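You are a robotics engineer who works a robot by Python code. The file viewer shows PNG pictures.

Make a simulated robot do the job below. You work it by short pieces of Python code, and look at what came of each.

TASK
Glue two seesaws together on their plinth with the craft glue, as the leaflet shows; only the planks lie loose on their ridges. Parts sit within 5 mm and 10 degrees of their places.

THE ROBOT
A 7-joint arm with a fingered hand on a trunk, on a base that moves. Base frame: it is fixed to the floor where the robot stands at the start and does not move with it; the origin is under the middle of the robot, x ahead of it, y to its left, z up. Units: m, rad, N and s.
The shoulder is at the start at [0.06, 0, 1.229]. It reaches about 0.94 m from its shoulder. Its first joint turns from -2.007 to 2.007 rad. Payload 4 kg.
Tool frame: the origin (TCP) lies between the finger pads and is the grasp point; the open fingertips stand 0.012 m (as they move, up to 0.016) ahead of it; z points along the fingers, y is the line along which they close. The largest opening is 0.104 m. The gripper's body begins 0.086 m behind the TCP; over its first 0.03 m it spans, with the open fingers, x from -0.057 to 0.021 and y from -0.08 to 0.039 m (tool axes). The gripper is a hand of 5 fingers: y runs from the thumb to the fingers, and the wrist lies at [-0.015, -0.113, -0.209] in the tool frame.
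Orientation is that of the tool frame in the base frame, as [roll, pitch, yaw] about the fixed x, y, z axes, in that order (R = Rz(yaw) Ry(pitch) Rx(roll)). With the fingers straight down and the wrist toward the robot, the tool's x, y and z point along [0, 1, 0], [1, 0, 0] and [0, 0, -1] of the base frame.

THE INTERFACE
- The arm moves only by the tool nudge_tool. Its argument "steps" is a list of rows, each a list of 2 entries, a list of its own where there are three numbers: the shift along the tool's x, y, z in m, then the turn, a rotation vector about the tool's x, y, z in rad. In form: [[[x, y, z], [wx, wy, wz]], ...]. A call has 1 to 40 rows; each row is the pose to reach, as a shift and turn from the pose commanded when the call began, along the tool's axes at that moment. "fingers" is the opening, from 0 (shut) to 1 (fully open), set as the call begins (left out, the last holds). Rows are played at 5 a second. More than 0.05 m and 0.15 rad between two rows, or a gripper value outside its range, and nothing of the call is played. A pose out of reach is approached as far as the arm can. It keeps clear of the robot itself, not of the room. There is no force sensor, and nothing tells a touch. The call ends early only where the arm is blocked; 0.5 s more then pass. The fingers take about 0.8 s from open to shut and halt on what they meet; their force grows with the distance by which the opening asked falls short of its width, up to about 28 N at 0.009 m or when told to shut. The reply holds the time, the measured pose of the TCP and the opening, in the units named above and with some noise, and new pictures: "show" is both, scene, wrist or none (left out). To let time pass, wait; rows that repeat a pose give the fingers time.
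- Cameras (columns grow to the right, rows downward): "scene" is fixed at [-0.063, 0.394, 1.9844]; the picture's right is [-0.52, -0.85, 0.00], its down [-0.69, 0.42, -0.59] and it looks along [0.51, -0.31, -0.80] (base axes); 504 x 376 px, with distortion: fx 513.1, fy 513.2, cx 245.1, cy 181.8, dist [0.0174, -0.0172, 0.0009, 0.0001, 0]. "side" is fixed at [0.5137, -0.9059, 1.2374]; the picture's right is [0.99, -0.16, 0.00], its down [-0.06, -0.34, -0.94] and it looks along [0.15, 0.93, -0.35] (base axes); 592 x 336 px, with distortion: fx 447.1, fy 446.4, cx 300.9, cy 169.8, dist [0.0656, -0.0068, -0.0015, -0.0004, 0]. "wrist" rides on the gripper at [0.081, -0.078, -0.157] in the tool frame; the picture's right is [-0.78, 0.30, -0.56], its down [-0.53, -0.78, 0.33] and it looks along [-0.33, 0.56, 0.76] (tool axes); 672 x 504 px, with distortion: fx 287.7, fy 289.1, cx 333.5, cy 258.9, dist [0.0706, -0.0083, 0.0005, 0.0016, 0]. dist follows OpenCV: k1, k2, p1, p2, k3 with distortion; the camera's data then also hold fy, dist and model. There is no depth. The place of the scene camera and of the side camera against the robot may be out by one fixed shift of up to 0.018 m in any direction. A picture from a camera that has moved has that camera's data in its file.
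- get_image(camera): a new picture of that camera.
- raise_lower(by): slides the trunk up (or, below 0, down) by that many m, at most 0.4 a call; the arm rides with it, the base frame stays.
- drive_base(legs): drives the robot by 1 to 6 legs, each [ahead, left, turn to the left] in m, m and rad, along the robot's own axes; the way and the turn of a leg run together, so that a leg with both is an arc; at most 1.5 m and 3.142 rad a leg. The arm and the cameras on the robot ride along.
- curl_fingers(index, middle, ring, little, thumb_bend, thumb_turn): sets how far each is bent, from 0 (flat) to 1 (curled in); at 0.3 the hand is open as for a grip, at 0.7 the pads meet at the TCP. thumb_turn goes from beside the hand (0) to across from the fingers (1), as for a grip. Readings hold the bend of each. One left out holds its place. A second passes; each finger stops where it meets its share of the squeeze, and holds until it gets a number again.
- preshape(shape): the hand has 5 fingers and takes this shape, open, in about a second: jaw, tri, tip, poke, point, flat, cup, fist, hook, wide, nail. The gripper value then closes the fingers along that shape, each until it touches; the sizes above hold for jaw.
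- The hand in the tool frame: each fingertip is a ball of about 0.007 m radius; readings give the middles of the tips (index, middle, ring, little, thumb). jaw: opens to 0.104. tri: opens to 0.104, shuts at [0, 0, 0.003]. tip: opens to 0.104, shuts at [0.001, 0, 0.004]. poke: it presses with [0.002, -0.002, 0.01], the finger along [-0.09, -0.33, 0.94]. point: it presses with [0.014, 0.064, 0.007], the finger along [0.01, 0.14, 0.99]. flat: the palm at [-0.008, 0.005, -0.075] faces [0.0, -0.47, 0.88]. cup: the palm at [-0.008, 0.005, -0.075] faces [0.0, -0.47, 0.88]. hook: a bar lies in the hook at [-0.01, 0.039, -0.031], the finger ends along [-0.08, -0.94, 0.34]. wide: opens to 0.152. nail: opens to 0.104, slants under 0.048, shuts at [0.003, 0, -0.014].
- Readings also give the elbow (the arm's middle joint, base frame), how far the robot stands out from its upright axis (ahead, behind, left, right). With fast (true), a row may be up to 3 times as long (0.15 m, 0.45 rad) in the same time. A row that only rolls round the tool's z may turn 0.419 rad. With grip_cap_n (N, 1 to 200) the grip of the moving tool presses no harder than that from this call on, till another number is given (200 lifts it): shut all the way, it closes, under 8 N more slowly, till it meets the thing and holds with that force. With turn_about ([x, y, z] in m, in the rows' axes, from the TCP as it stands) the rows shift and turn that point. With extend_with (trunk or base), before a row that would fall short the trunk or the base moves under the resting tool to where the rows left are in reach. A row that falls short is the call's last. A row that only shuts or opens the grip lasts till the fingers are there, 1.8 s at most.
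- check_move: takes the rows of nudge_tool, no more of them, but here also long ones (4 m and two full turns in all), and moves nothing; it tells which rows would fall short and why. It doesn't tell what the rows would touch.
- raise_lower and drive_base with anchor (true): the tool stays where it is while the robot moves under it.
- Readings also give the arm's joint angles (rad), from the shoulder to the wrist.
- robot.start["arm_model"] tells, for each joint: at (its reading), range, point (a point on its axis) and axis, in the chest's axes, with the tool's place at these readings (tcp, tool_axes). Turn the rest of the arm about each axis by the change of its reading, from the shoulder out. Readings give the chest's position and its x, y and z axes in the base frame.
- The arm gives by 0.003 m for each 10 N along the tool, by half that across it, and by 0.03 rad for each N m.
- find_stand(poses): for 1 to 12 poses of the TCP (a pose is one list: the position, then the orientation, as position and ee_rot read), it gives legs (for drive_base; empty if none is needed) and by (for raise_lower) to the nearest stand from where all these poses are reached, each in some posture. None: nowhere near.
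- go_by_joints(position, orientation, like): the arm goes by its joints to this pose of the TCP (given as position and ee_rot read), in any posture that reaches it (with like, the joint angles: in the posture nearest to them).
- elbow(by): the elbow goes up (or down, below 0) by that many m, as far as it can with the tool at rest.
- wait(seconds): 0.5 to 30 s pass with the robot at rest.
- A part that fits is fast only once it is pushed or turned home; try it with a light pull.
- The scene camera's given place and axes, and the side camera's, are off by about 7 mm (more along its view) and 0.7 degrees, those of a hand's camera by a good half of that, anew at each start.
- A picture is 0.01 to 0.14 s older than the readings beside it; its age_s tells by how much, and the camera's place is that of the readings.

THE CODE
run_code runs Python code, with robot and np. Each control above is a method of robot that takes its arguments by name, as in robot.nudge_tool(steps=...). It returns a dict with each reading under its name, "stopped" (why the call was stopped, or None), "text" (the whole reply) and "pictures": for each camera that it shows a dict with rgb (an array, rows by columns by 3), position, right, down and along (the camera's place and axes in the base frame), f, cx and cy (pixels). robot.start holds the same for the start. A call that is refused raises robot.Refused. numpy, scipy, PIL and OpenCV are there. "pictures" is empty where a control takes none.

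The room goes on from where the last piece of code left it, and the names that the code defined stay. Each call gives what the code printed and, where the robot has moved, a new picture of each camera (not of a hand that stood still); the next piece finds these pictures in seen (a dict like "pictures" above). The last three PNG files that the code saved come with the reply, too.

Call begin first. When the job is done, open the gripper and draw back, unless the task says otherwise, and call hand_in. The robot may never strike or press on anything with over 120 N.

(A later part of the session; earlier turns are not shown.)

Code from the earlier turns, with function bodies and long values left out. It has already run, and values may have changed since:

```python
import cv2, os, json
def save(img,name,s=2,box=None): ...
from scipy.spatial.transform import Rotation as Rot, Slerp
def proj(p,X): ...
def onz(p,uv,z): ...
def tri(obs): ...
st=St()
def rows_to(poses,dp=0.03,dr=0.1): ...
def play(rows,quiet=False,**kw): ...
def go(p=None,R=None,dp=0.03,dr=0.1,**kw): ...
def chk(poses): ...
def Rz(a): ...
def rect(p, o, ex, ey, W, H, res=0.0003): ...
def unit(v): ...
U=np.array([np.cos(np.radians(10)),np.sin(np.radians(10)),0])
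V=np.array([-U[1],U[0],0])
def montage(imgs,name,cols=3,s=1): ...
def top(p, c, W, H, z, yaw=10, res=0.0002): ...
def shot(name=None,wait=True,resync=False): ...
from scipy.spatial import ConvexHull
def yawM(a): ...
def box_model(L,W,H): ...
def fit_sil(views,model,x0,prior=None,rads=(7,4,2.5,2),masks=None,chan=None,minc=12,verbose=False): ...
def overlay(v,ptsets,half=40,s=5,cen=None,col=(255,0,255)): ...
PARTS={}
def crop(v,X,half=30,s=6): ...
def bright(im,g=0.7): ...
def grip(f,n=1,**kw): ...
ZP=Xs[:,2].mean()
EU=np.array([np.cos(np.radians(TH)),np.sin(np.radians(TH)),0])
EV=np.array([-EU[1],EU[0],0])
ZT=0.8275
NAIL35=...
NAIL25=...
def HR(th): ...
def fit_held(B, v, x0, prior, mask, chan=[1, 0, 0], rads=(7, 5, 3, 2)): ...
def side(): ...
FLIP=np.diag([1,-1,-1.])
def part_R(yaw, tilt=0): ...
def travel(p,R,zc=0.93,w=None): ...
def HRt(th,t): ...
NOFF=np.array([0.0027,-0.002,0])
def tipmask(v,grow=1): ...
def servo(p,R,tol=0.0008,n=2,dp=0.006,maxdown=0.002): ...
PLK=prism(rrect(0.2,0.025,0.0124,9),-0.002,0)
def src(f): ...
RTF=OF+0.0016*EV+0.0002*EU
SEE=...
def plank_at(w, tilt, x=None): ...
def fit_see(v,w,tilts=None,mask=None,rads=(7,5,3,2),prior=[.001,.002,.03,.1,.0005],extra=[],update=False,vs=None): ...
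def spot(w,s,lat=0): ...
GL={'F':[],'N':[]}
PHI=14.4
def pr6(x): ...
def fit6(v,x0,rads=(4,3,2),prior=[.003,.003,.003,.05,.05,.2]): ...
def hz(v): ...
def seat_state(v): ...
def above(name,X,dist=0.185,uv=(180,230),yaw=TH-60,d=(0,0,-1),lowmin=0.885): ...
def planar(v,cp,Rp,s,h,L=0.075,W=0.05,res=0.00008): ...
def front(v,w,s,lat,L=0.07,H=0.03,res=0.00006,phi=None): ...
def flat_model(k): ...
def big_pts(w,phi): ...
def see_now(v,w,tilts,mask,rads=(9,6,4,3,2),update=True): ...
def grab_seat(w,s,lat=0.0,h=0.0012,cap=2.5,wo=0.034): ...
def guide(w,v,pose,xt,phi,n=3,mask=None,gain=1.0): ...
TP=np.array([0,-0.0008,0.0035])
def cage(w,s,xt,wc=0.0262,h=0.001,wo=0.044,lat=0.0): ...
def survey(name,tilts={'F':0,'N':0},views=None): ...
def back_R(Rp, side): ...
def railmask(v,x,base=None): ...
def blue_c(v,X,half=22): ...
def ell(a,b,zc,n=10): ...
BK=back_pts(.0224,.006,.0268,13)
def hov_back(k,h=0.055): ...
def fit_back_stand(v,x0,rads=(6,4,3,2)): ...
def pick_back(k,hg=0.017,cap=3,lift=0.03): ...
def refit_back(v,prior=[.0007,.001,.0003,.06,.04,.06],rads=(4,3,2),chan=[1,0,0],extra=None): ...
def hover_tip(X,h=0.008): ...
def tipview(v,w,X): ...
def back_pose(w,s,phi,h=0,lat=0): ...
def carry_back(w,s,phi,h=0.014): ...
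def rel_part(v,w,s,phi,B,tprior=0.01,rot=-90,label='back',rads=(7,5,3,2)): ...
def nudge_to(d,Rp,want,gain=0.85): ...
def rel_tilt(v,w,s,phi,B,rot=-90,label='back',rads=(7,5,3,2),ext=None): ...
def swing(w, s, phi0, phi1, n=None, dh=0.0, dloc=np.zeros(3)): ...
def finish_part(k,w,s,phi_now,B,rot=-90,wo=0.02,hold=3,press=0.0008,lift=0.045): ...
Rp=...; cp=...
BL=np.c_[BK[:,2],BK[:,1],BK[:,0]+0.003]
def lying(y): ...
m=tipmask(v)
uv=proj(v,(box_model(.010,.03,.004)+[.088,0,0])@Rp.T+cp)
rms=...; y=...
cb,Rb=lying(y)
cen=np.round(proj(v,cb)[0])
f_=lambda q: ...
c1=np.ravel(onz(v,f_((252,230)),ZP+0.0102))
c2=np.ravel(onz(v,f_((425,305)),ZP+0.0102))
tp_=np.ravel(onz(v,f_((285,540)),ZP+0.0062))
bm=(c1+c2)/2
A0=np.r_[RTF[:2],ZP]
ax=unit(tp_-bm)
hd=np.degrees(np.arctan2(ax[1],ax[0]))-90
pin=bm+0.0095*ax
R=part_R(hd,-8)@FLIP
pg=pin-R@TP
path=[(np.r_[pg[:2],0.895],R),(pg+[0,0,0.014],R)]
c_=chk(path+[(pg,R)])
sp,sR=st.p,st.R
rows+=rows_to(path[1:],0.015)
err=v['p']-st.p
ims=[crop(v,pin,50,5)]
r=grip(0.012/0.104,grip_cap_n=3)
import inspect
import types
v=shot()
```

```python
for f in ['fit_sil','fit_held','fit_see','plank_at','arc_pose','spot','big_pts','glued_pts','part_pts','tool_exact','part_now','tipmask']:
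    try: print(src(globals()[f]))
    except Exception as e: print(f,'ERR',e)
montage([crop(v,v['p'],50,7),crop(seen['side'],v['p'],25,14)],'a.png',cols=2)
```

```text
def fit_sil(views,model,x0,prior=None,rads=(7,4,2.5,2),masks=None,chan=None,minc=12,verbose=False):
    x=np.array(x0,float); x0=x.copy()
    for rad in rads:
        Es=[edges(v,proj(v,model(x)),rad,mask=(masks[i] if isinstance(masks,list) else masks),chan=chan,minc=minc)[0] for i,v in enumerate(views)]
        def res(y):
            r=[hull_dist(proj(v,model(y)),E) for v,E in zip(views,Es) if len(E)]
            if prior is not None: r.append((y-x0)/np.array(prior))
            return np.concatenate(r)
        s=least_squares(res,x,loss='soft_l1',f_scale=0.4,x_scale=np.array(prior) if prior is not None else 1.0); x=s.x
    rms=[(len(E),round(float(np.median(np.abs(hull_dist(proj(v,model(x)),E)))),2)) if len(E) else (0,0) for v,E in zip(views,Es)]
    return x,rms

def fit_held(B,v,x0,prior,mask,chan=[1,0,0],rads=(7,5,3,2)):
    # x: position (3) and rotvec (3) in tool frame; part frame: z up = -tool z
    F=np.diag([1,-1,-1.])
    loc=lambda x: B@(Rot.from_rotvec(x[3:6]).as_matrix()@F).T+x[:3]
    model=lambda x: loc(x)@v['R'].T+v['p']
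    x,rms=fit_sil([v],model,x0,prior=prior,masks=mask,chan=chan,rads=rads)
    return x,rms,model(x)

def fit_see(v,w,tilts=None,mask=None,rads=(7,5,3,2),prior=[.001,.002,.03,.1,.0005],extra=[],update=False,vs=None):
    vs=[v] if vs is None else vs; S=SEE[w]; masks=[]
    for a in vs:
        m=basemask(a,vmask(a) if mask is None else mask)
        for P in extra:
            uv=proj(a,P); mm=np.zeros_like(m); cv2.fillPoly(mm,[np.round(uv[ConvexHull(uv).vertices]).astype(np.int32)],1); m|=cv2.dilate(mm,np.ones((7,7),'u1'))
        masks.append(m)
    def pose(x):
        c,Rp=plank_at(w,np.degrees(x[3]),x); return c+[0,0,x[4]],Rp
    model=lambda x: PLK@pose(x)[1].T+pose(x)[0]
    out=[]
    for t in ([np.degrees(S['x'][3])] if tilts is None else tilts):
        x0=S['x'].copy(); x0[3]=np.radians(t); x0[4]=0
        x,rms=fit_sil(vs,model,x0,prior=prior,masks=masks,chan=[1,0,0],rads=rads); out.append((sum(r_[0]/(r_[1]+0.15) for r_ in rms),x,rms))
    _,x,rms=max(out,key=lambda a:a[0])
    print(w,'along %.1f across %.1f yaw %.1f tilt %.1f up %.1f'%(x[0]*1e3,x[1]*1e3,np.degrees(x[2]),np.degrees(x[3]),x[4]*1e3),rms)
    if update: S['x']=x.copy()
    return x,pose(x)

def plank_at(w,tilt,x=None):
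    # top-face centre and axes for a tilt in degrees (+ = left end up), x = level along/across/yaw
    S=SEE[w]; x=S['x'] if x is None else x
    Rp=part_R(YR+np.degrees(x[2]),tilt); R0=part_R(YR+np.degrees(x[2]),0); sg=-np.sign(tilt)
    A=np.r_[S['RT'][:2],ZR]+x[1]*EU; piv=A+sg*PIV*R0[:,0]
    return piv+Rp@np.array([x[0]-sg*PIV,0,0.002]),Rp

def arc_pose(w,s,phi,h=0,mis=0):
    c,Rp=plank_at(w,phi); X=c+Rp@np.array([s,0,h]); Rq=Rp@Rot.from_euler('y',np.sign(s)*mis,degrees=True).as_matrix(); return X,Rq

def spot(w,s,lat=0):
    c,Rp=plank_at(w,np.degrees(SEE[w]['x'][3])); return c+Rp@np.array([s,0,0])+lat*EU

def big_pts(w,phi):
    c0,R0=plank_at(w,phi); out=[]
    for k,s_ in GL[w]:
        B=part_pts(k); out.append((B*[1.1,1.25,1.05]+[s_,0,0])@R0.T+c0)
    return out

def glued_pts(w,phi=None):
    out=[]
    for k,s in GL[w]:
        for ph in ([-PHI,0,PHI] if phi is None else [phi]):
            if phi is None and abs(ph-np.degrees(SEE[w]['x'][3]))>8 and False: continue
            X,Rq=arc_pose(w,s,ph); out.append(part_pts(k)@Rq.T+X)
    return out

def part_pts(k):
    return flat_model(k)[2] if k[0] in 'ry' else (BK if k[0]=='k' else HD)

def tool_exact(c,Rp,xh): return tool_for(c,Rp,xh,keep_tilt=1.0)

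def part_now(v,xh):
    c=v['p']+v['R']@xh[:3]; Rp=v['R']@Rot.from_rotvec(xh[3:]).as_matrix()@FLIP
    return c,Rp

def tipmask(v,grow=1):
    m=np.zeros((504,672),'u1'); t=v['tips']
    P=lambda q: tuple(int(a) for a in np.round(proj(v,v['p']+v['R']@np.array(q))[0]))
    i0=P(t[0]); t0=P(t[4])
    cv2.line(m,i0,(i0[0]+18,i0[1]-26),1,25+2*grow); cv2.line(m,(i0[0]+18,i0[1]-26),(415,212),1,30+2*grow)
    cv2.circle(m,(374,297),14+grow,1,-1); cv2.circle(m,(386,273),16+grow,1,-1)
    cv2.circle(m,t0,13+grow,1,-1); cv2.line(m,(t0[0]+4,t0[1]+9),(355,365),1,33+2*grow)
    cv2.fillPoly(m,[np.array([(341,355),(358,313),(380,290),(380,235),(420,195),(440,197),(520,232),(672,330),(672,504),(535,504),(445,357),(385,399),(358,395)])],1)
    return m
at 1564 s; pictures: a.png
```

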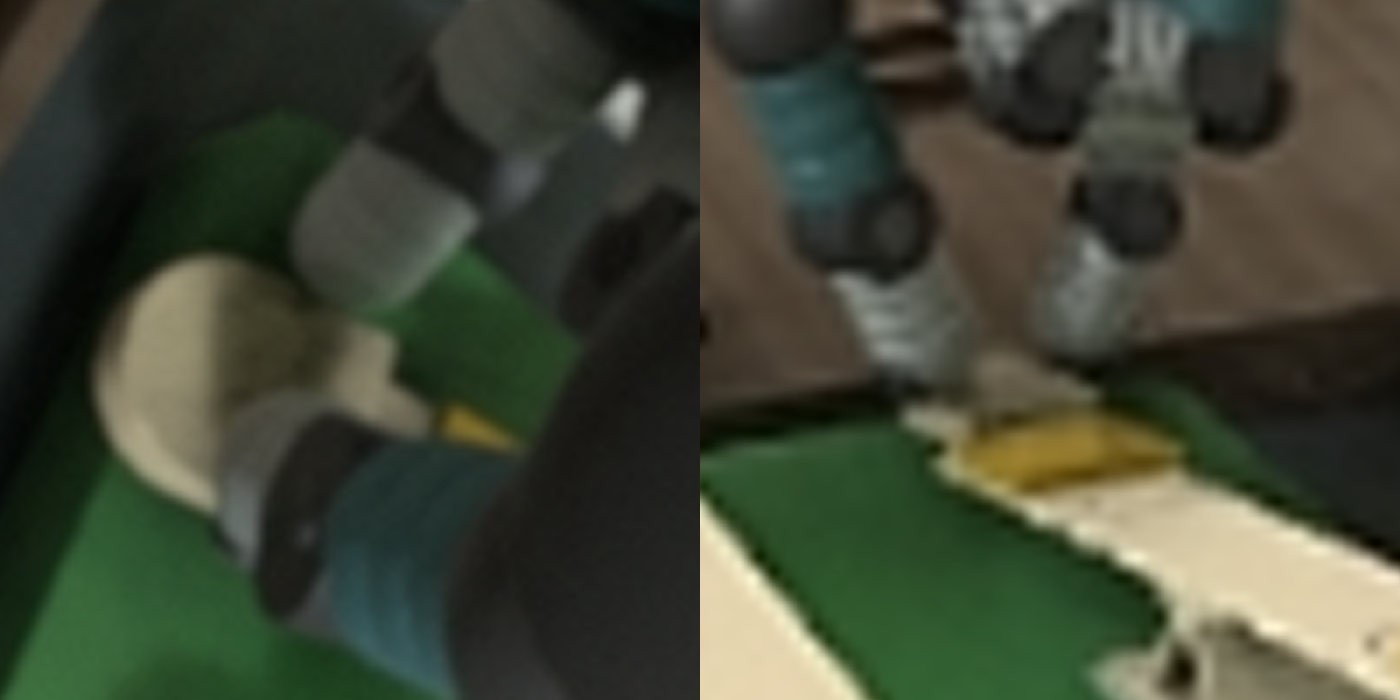

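```python
print(y if 'y' in globals() else None, BL.shape, BL.min(0), BL.max(0))
go(st.p+[0,0,0.03],dp=0.012,quiet=True,fingers=0.024/0.104)
v=shot(resync=True)
r=side()
montage([crop(v,spot('F',0.1),50,7),crop(r,spot('F',0.1),25,14)],'a.png',cols=2)
print(st.p, SEE['F'], cp, Rp)
```

```text
[ 0.0905 -0.005  -0.0661  0.3118 -0.0143] (30, 3) [ 0.     -0.0112  0.    ] [0.0268 0.0112 0.006 ]
[ 0.691  -0.0916  0.8907] {'RT': array([ 0.7072, -0.1963,  0.8425]), 'x': array([ 0.0015, -0.0012, -0.0155, -0.2508, -0.0001])} [ 0.7056 -0.1946  0.869 ] [[-0.1751 -0.9835 -0.0449]
 [ 0.9528 -0.1807  0.2441]
 [-0.2482  0.      0.9687]]
at 1565 s; pictures: scene, wrist, side, a.png
```

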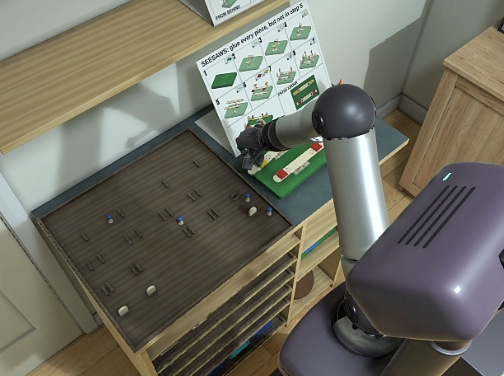

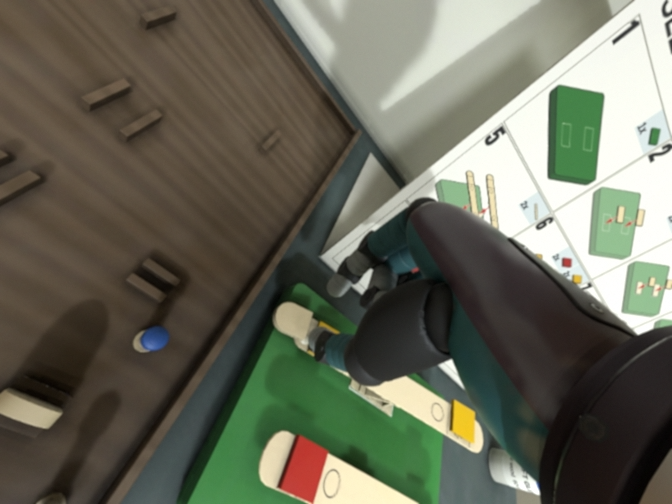

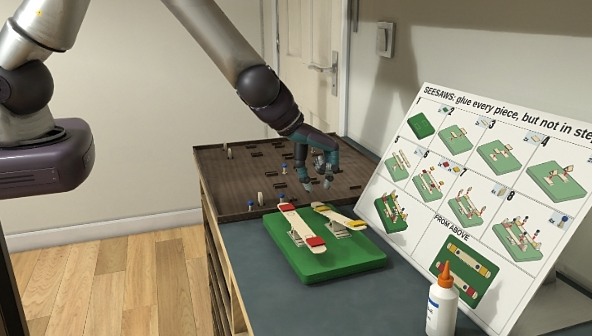

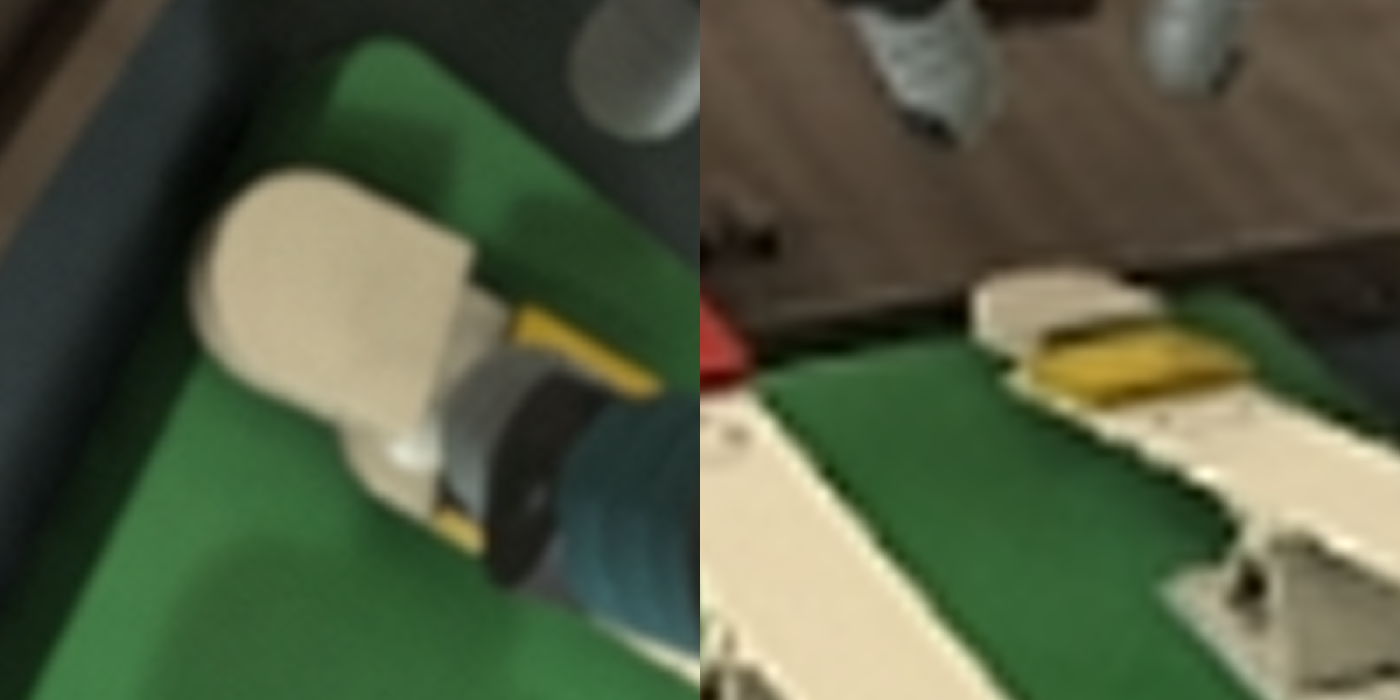

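```python
def lie_pts(q):   # x,y of base centre (underside), heading of the long axis, pitch (down +), z, roll
    Rq=Rz(np.degrees(q[2]))@Rot.from_euler('y',q[3]).as_matrix()@Rot.from_euler('x',q[5]).as_matrix(); return BL@Rq.T+[q[0],q[1],q[4]]
X=spot('F',0.093,0.004); q0=np.array([X[0],X[1],np.radians(104.6),np.radians(8),X[2],0])
va=v; ma=tipmask(va)
q,rms=fit_sil([va],lie_pts,q0,prior=[.004,.004,.2,.05,.0007,.03],masks=[ma],chan=[1,0,0],rads=(8,5,3,2)); print(q,np.degrees(q[[2,3,5]]),rms)
r=robot.preshape(shape='nail'); st.last=r
R=HR(10); go(np.r_[q[:2],0.885]+0.011*EV-0.02*EV,R,quiet=True,fingers=0.035/0.104); vb=shot(resync=True)
q,rms=fit_sil([va,vb],lie_pts,q,prior=[.004,.004,.2,.05,.001,.03],masks=[ma,NAIL35],chan=[1,0,0],rads=(6,4,3,2)); print(q,np.degrees(q[[2,3,5]]),rms, 'z over plinth',q[4]-ZP)
cp,Rp=plank_at('F',-PHI); print('in plank',Rp.T@(np.r_[q[:2],q[4]]-cp))
montage([overlay(a,[lie_pts(q),PLK@Rp.T+cp],45,7,cen=proj(a,lie_pts(q).mean(0))[0]) for a in (va,vb)],'a.png',cols=2)
```

```text
[ 0.6929 -0.1044  1.8826  0.1632  0.8477  0.0023] [107.8656   9.3527   0.1335] [(73, 0.28)]
[ 0.6914 -0.1042  1.8906  0.1551  0.8491  0.0089] [108.3208   8.886    0.509 ] [(75, 0.85), (78, 0.56)] z over plinth 0.006555880215684762
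in plank [ 0.0936 -0.0023  0.0033]
at 1568 s; pictures: scene, wrist, side, a.png
```

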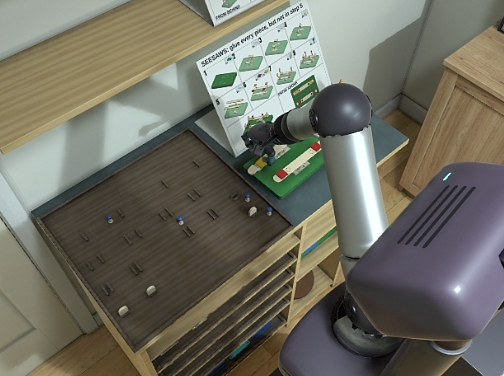

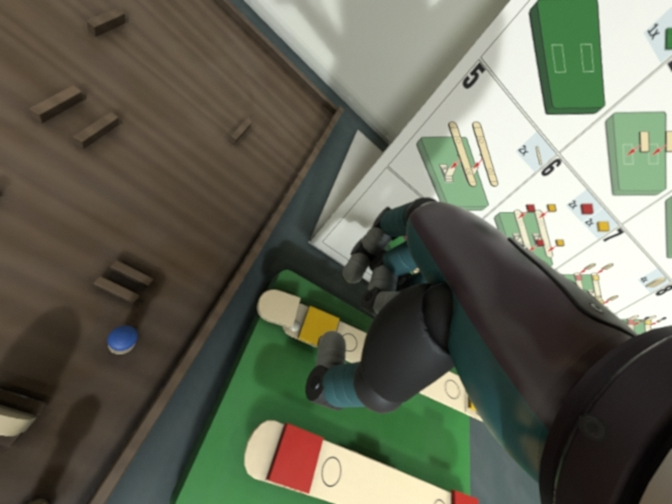

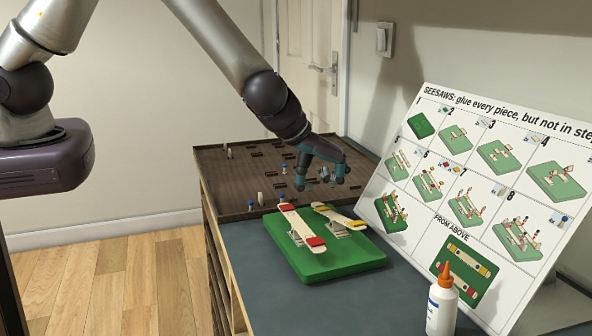

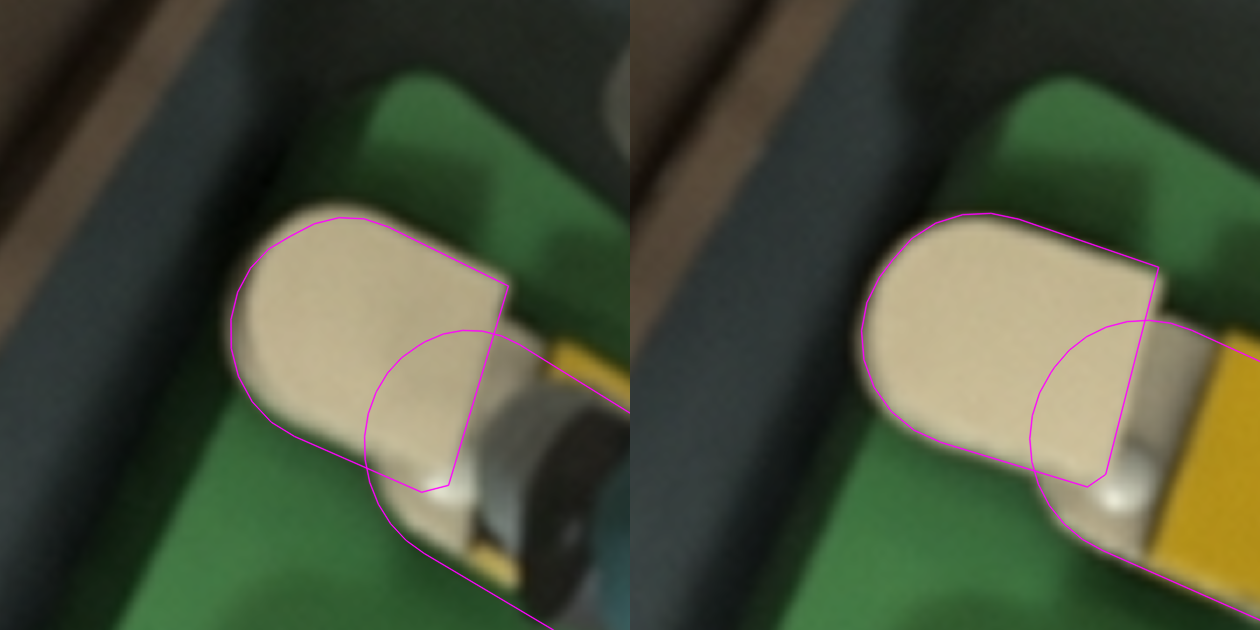

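```python
q[4]=ZP+0.0038
q,rms=fit_sil([vb],lie_pts,q,prior=[.004,.004,.2,.01,.0001,.01],masks=[NAIL35],chan=[1,0,0],rads=(5,3,2)); print(q,np.degrees(q[[2,3,5]]),rms)
hd=np.degrees(q[2]); R=HR(hd-90); a=np.array([np.cos(q[2]),np.sin(q[2]),0])
G=np.r_[q[:2],0]+0.0118*a; base=G-R@NOFF*[1,1,0]
print(chk([(base+[0,0,ZP+0.006],R),(base+[0,0,ZP-0.004],R)]))
go(base+[0,0,ZP+0.006],R,dp=0.015,quiet=True); v=shot(wait=False); err=v['p']-st.p; print(err*1000)
v=servo(base+[0,0,ZP-0.0077+0.0035],R,dp=0.005,n=1)
print('nail over plinth',(v['p'][2]+0.0077-ZP)*1000, (v['p']-base)[:2]*1000); i0=crop(v,G+[0,0,ZP+.005],45,6)
r=grip(0,grip_cap_n=3); v=shot(wait=False); print(r['gripper_width'],r['clock'],v['tips'][[0,4]]); i1=crop(v,G+[0,0,ZP+.005],45,6)
go(st.p+[0,0,0.009]+0.002*EV,dp=0.003,quiet=True); v=shot(wait=False); print(st.last['gripper_width'],v['tips'][[0,4]]); i2=crop(v,G+[0,0,ZP+.01],45,6)
montage([i0,i1,i2,crop(side(),G+[0,0,ZP+.01],27,10)],'a.png',cols=2)
```

```text
[ 0.6923 -0.1048  1.9027  0.1544  0.8463  0.0095] [109.0191   8.8462   0.5452] [(77, 0.39)]
every row is in reach
fingertips at the last pose, as now bent (base frame): [[0.714, -0.084, 0.853], [0.692, -0.104, 0.888], [0.694, -0.12, 0.896], [0.696, -0.131, 0.903], [0.667, -0.102, 0.854]]
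[ 0.9461 -0.189   1.6125]
nail over plinth 4.457533746294651 [ 0.0933 -0.1683]
0.0178 1572.8 [[ 0.0029  0.0114 -0.0138]
 [ 0.0011 -0.0224 -0.0149]]
0.0176 [[ 0.0029  0.0114 -0.0138]
 [ 0.0011 -0.0224 -0.0149]]
at 1574 s; pictures: scene, wrist, side, a.png
```

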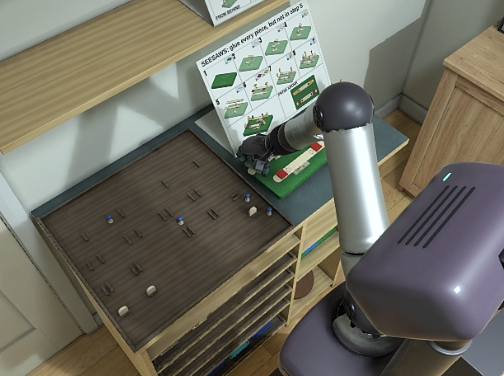

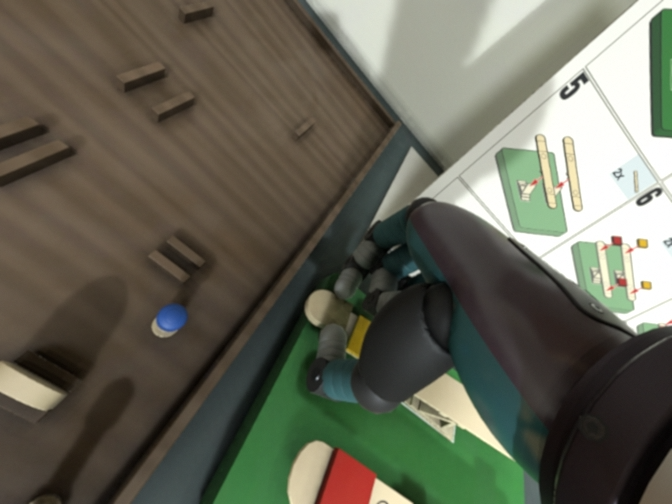

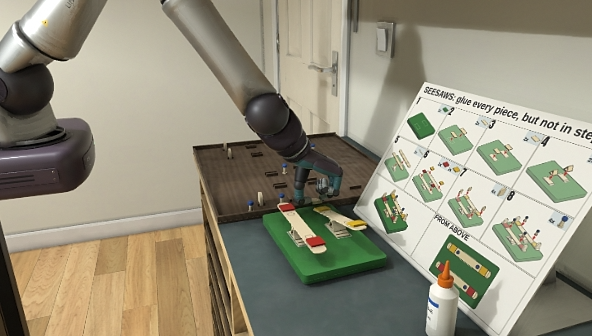

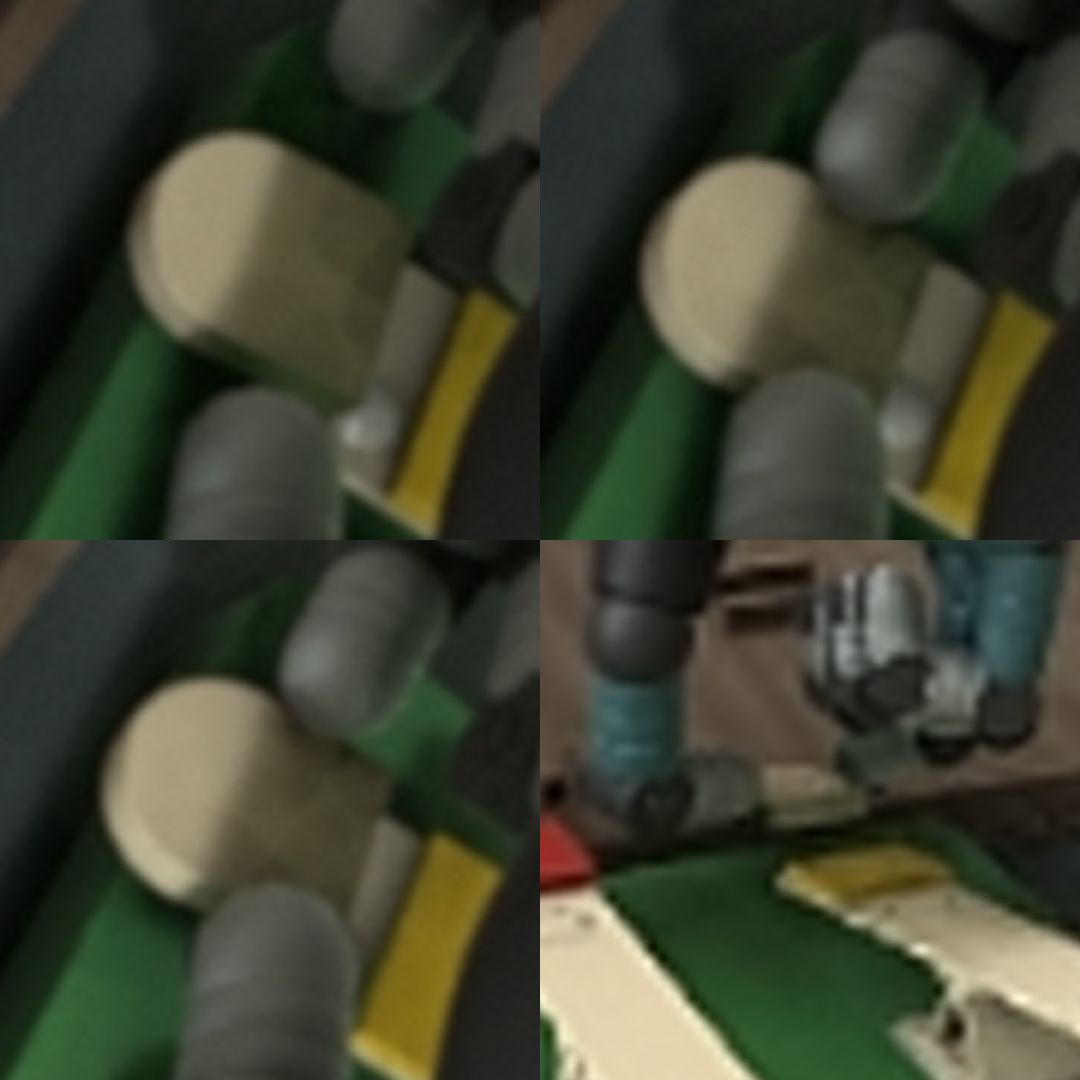

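```python
go(st.p+[0,0,0.03],dp=0.01,quiet=True); v=shot(resync=True)
BLc=BL-[0.0118,0,0]
xh,rms,M=fit_held(BLc,v,[0.0025,-0.005,-0.0045,0,np.radians(-9),0],[.003,.002,.0015,.1,.15,.1],NAIL25,chan=[1,0,0]); print(np.round(xh[:3]*1000,1),np.degrees(xh[3:]).round(1),rms); st.xh=xh
i0=overlay(v,[M],45,6)
print(PARTS['kD'], PARTS['kD'][:2]@U[:2], PARTS['kD'][:2]@V[:2])
KS=np.r_[PARTS['kD'][:2],ZT]
R=HR(10); travel(KS+[0,0,0.04]-0.03*V,R,zc=0.89); v=shot(resync=True)
montage([i0,bright(overlay(v,[box_model(.016,.018,.004)@yawM(PARTS['kD'][2]).T+KS],45,6))],'a.png',cols=2)
```

```text
[ 4.8 -7.1 -4.6] [ 5.9 -9.9 22.8] [(56, 0.24)]
[0.692  0.0286 0.1321 0.0222 0.0056 0.0265] 0.68644571713958 -0.0920326460773579
at 1578 s; pictures: scene, wrist, side, a.png
```

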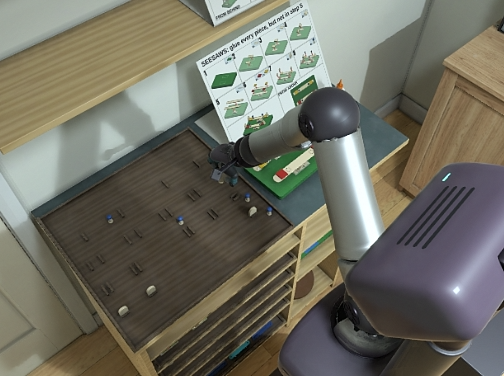

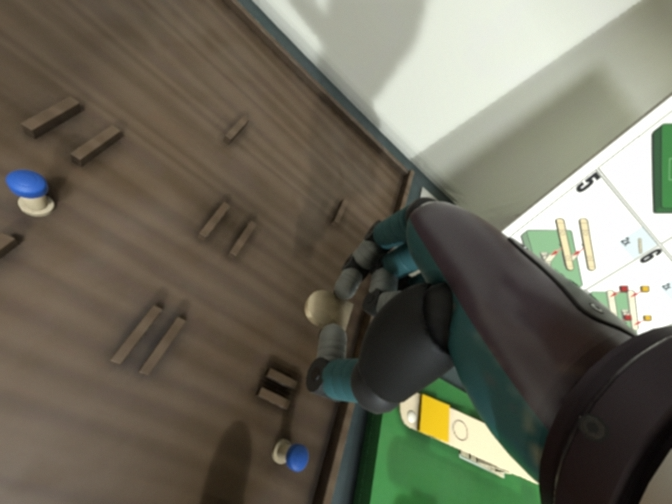

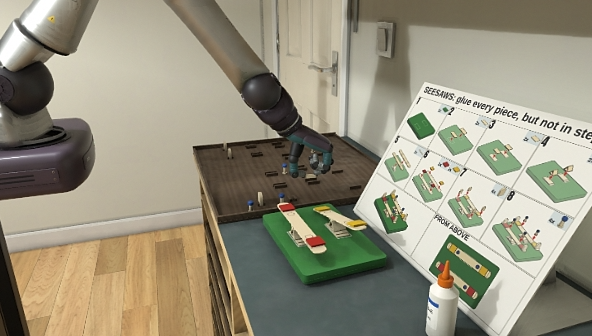

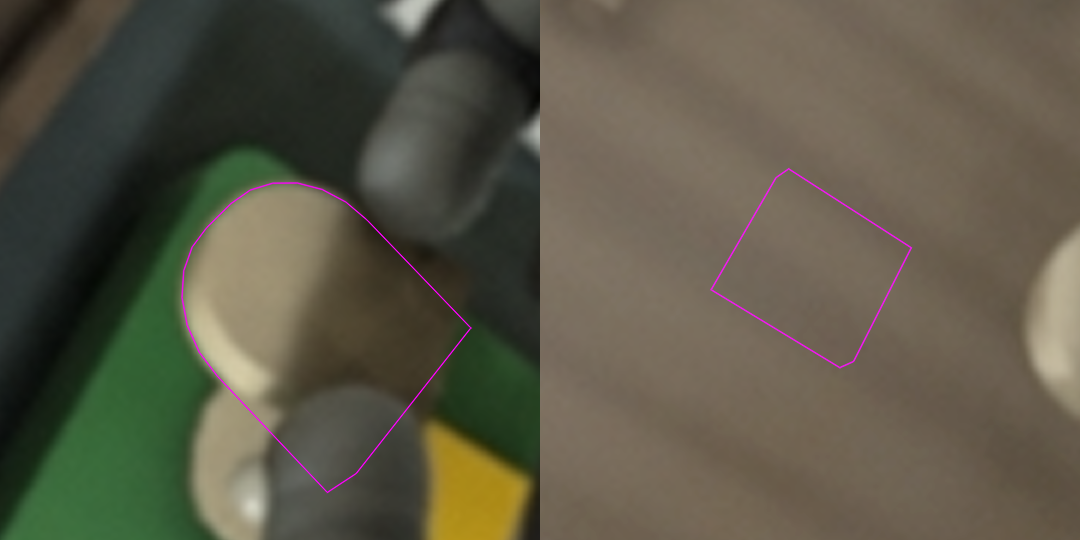

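```python
v1=v
for uv in [(278,388),(228,228),(148,340),(72,131),(30,192),(290,455)]:
    X=onz(v1,np.array([uv],float),ZT+0.003)[0]; print(uv,X,X@U,X@V)
XS=onz(v1,np.array([(228,228)],float),ZT+0.003)[0]
go(XS+[0,0,0.03]-0.035*V-0.02*U,HR(10),quiet=True); v2=shot(resync=True)
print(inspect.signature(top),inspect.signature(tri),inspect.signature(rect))
montage([bright(crop(v1,XS,40,8)),bright(crop(v2,XS,40,8))],'a.png',cols=2)
print(np.round(proj(v1,XS)),np.round(proj(v2,XS)))
```

```text
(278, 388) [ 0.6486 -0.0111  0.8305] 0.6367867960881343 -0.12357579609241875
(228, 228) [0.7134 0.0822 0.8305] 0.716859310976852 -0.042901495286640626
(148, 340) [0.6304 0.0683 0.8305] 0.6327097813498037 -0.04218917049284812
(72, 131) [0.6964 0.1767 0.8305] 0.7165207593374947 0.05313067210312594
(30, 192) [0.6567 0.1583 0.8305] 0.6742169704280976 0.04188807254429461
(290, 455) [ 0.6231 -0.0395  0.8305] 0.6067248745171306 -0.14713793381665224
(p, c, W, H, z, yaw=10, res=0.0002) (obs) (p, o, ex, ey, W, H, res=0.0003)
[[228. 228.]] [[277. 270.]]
at 1579 s; pictures: scene, wrist, side, a.png
```

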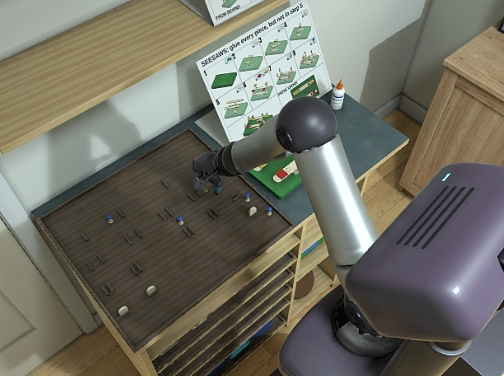

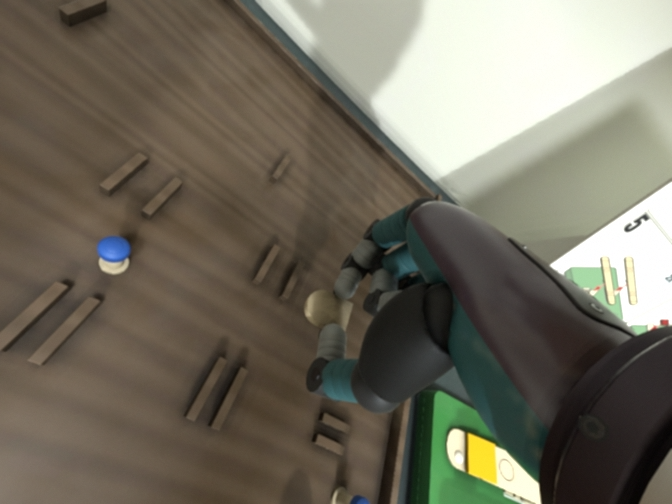

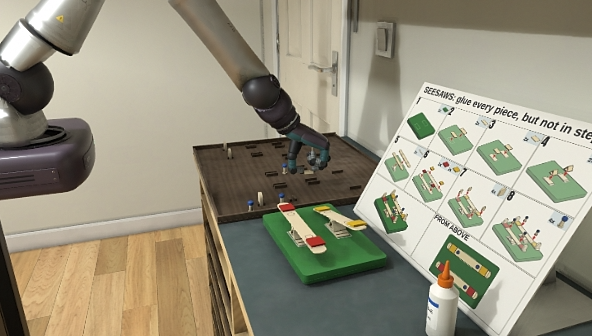

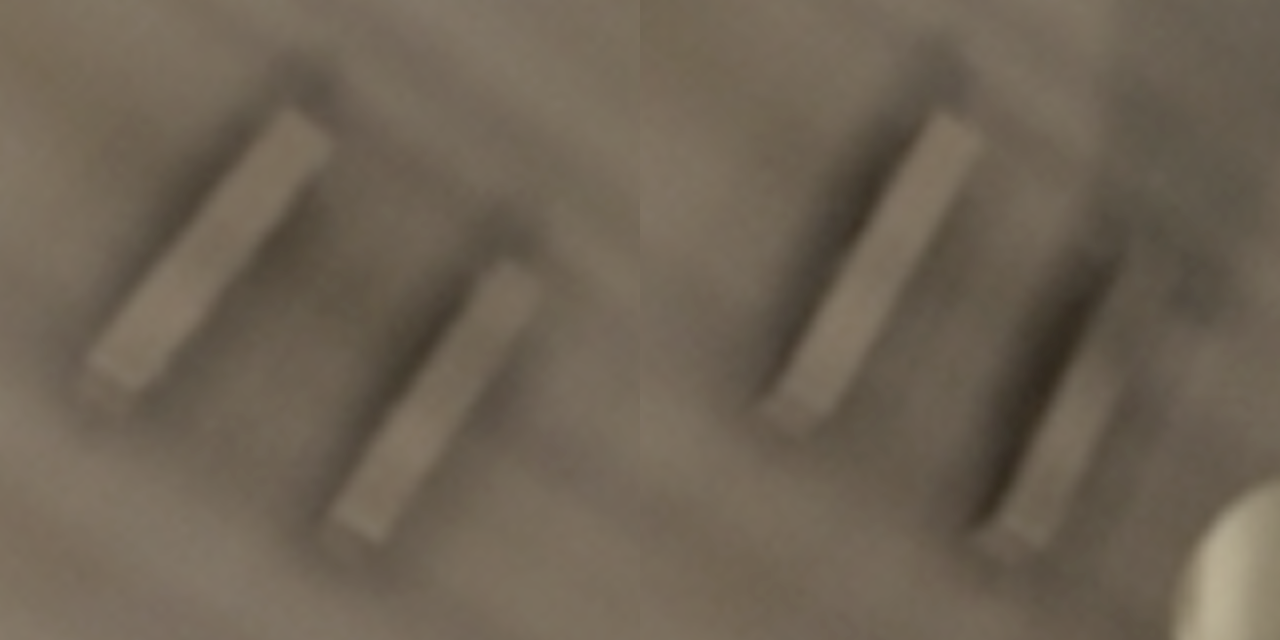

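```python
XA=np.array([0.6486,-0.0111,0.8305]); XB=np.array([0.6304,0.0683,0.8305]); XC=np.array([0.6964,0.1767,0.8305])
ims=[]
for a in (v1,v2):
    for X in (XA,XB,XC): ims.append(bright(crop(a,X,45,6))); print(np.round(proj(a,X)))
montage(ims,'a.png',cols=3)
for k in PARTS: print(k,np.round(PARTS[k],4))
```

```text
[[278. 388.]]
[[148. 340.]]
[[ 72. 131.]]
[[331. 432.]]
[[214. 392.]]
[[140. 186.]]
sA [ 0.512   0.2057  0.8295 -0.4936]
sB [ 0.5862  0.2385  0.8295 -0.4897]
lA [ 0.5941  0.2539  0.8298 -0.4844]
lB [ 0.5011  0.2174  0.8288 -0.1411]
yA [0.7903 0.1899 0.8305 0.1393]
yB [0.6824 0.0347 0.8305 0.2251]
rA [ 0.5722  0.113   0.8309 -0.1455]
rB [0.5633 0.0941 0.8305 0.2231]
pA [ 0.7693  0.1866  0.8368  1.7506  0.2009  0.0253  0.002  -0.0044]
pB [ 0.7622 -0.0009  0.8375  0.4105  0.1974  0.02    0.0092 -0.0348]
gA [0.5836 0.2394 2.378 ]
gB [0.5136 0.195  2.2947]
kA [0.5046 0.3829 0.1524 0.0228 0.0052 0.0274]
kB [0.5162 0.306  0.163  0.0224 0.0058 0.0271]
kC [ 0.5783 -0.0221  0.1571  0.0208  0.0061  0.0261]
kD [0.692  0.0286 0.1321 0.0222 0.0056 0.0265]
hC [ 0.6239 -0.035   0.0199  0.0062  0.0058]
hD [ 0.5551 -0.0614  0.0193  0.0063  0.0057]
at 1579 s; pictures: a.png
```

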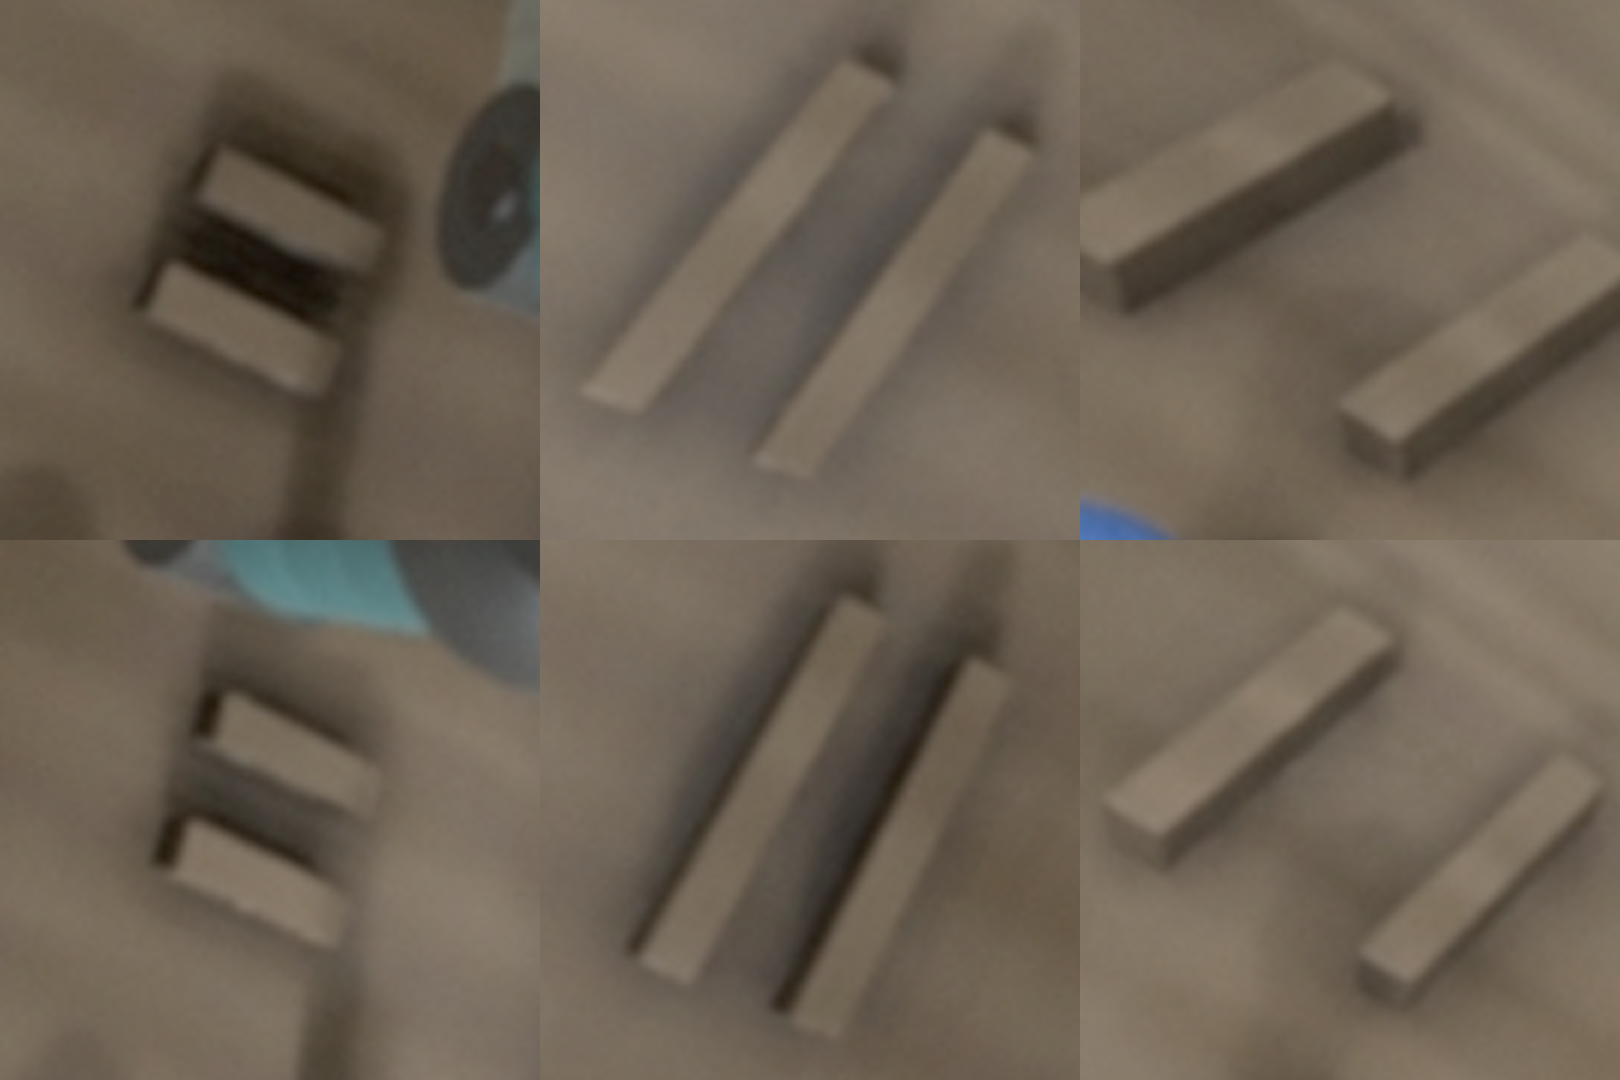

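```python
c1=np.array([(222,145),(195,195),(385,230),(362,272),(172,262),(147,315),(340,345),(315,398)])/6+np.array([278,388])-45
c2=np.array([(228,148),(212,198),(378,228),(360,275),(190,277),(173,330),(345,358),(328,407)])/6+np.array([331,432])-45
for z in (0.003,0.005,0.007):
    A_=onz(v1,c1,ZT+z);B_=onz(v2,c2,ZT+z); print(z,np.round((A_-B_).mean(0)*1000,1),A_.mean(0),B_.mean(0))
A_=onz(v2,c2,ZT+.005); print(np.round(np.c_[A_@U,A_@V]*1000,1))
for h in (.003,.004,.005,.006,.007):
    P=onz(v2,c2[[0,1,4,5]],ZT+h); print(h,np.round((proj(v2,P-[0,0,h])-(np.array([331,432])-45))*6).ravel())
XA=A_.mean(0)
for th in (-15,0,10):
  for t in (-50,-45,40):
    R=HRt(th,t); p=XA+[0,0,0.003]-R@TP
    print(th,t,chk([(st.p+[0,0,0.03],st.R),(p+[0,0,0.06],R),(p,R)]).split('\n')[0][:150])
xh,rms,M=fit_held(BLc,v2,[0.0025,-0.005,-0.0045,0,np.radians(-9),0],[.003,.002,.0015,.1,.15,.05],NAIL25,chan=[1,0,0],rads=(5,3,2)); print(np.round(xh[:3]*1000,1),np.degrees(xh[3:]).round(1),rms); st.xh=xh
montage([bright(overlay(v2,[M],35,8)),bright(crop(v1,M.mean(0)-v2['p']+v1['p'],35,8))],'a.png',cols=2)
```

```text
0.003 [-0.3  1.5  0. ] [ 0.6486 -0.011   0.8305] [ 0.6488 -0.0125  0.8305]
0.005 [-0.3  0.9  0. ] [ 0.6481 -0.0102  0.8325] [ 0.6484 -0.0112  0.8325]
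0.007 [-0.3  0.4  0. ] [ 0.6477 -0.0095  0.8345] [ 0.648  -0.0098  0.8345]
[[ 645.7 -113. ]
 [ 640.7 -112.8]
 [ 644.8 -135.1]
 [ 639.9 -134.1]
 [ 633.4 -112.8]
 [ 628.6 -112.5]
 [ 632.3 -134.6]
 [ 627.7 -133.8]]
0.003 [214. 146. 198. 195. 175. 273. 158. 326.]
0.004 [209. 145. 193. 195. 171. 272. 154. 324.]
0.005 [204. 145. 188. 194. 166. 271. 149. 323.]
0.006 [199. 144. 183. 193. 161. 270. 144. 321.]
0.007 [194. 143. 178. 192. 156. 269. 139. 320.]
-15 -50 every row is in reach
-15 -45 every row is in reach
-15 40 every row is in reach
0 -50 every row is in reach
0 -45 every row is in reach
0 40 every row is in reach
10 -50 every row is in reach
10 -45 every row is in reach
10 40 every row is in reach
[ 6.  -8.1 -9.3] [ 11.4 -17.1   5.3] [(56, 0.18)]
at 1579 s; pictures: scene, wrist, side, a.png
```

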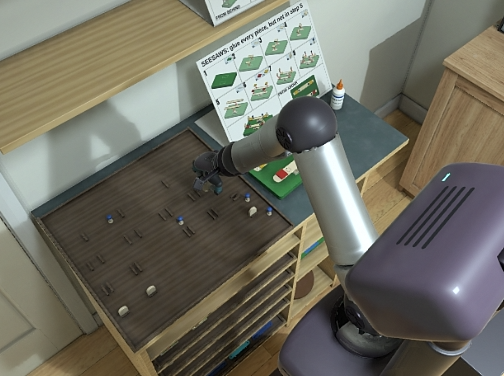

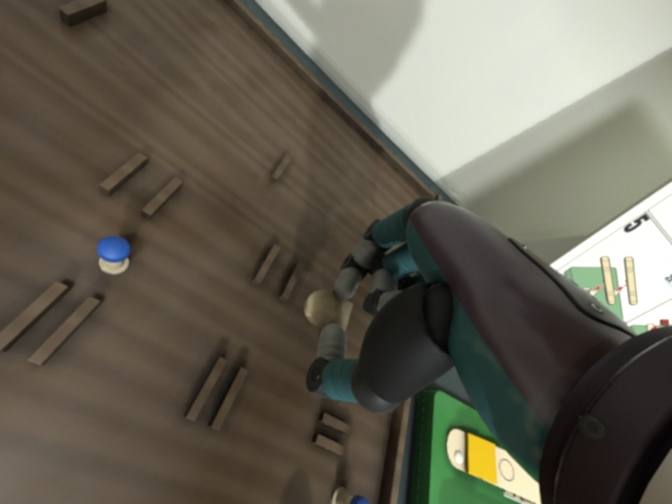

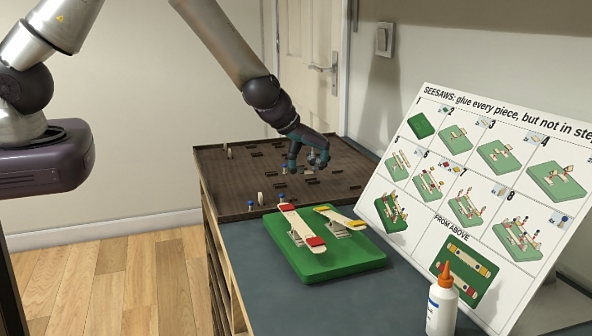

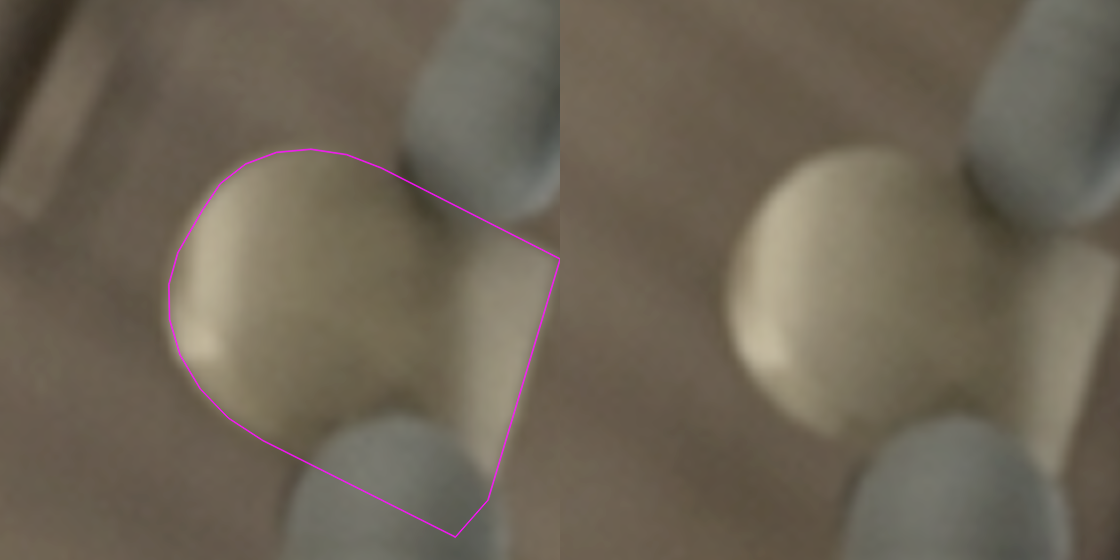

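```python
XA=np.array([0.6484,-0.0112,ZT+0.005])
R=HRt(-13,8); loc=np.array([0.0035,-0.0058,-0.0047]); p=XA-R@loc
go(np.r_[p[:2],0.875],R,quiet=True); v=shot(resync=True); ims=[bright(overlay(v,[box_model(.017,.0215,.005)@yawM(np.radians(10)).T+[XA[0],XA[1],ZT]],50,5))]
v=servo(p+[0,0,0.005],R,dp=0.01,n=1); ims.append(bright(crop(v,XA,50,5)))
v=servo(p+[0,0,0.0003],R,dp=0.003,n=1,maxdown=0.001); ims.append(bright(crop(v,XA,50,5))); print((v['p']-p)*1000)
montage(ims+[crop(side(),XA,25,10)],'a.png',cols=2)
```

```text
[-0.1409 -0.8519 -0.6709]
at 1585 s; pictures: scene, wrist, side, a.png
```

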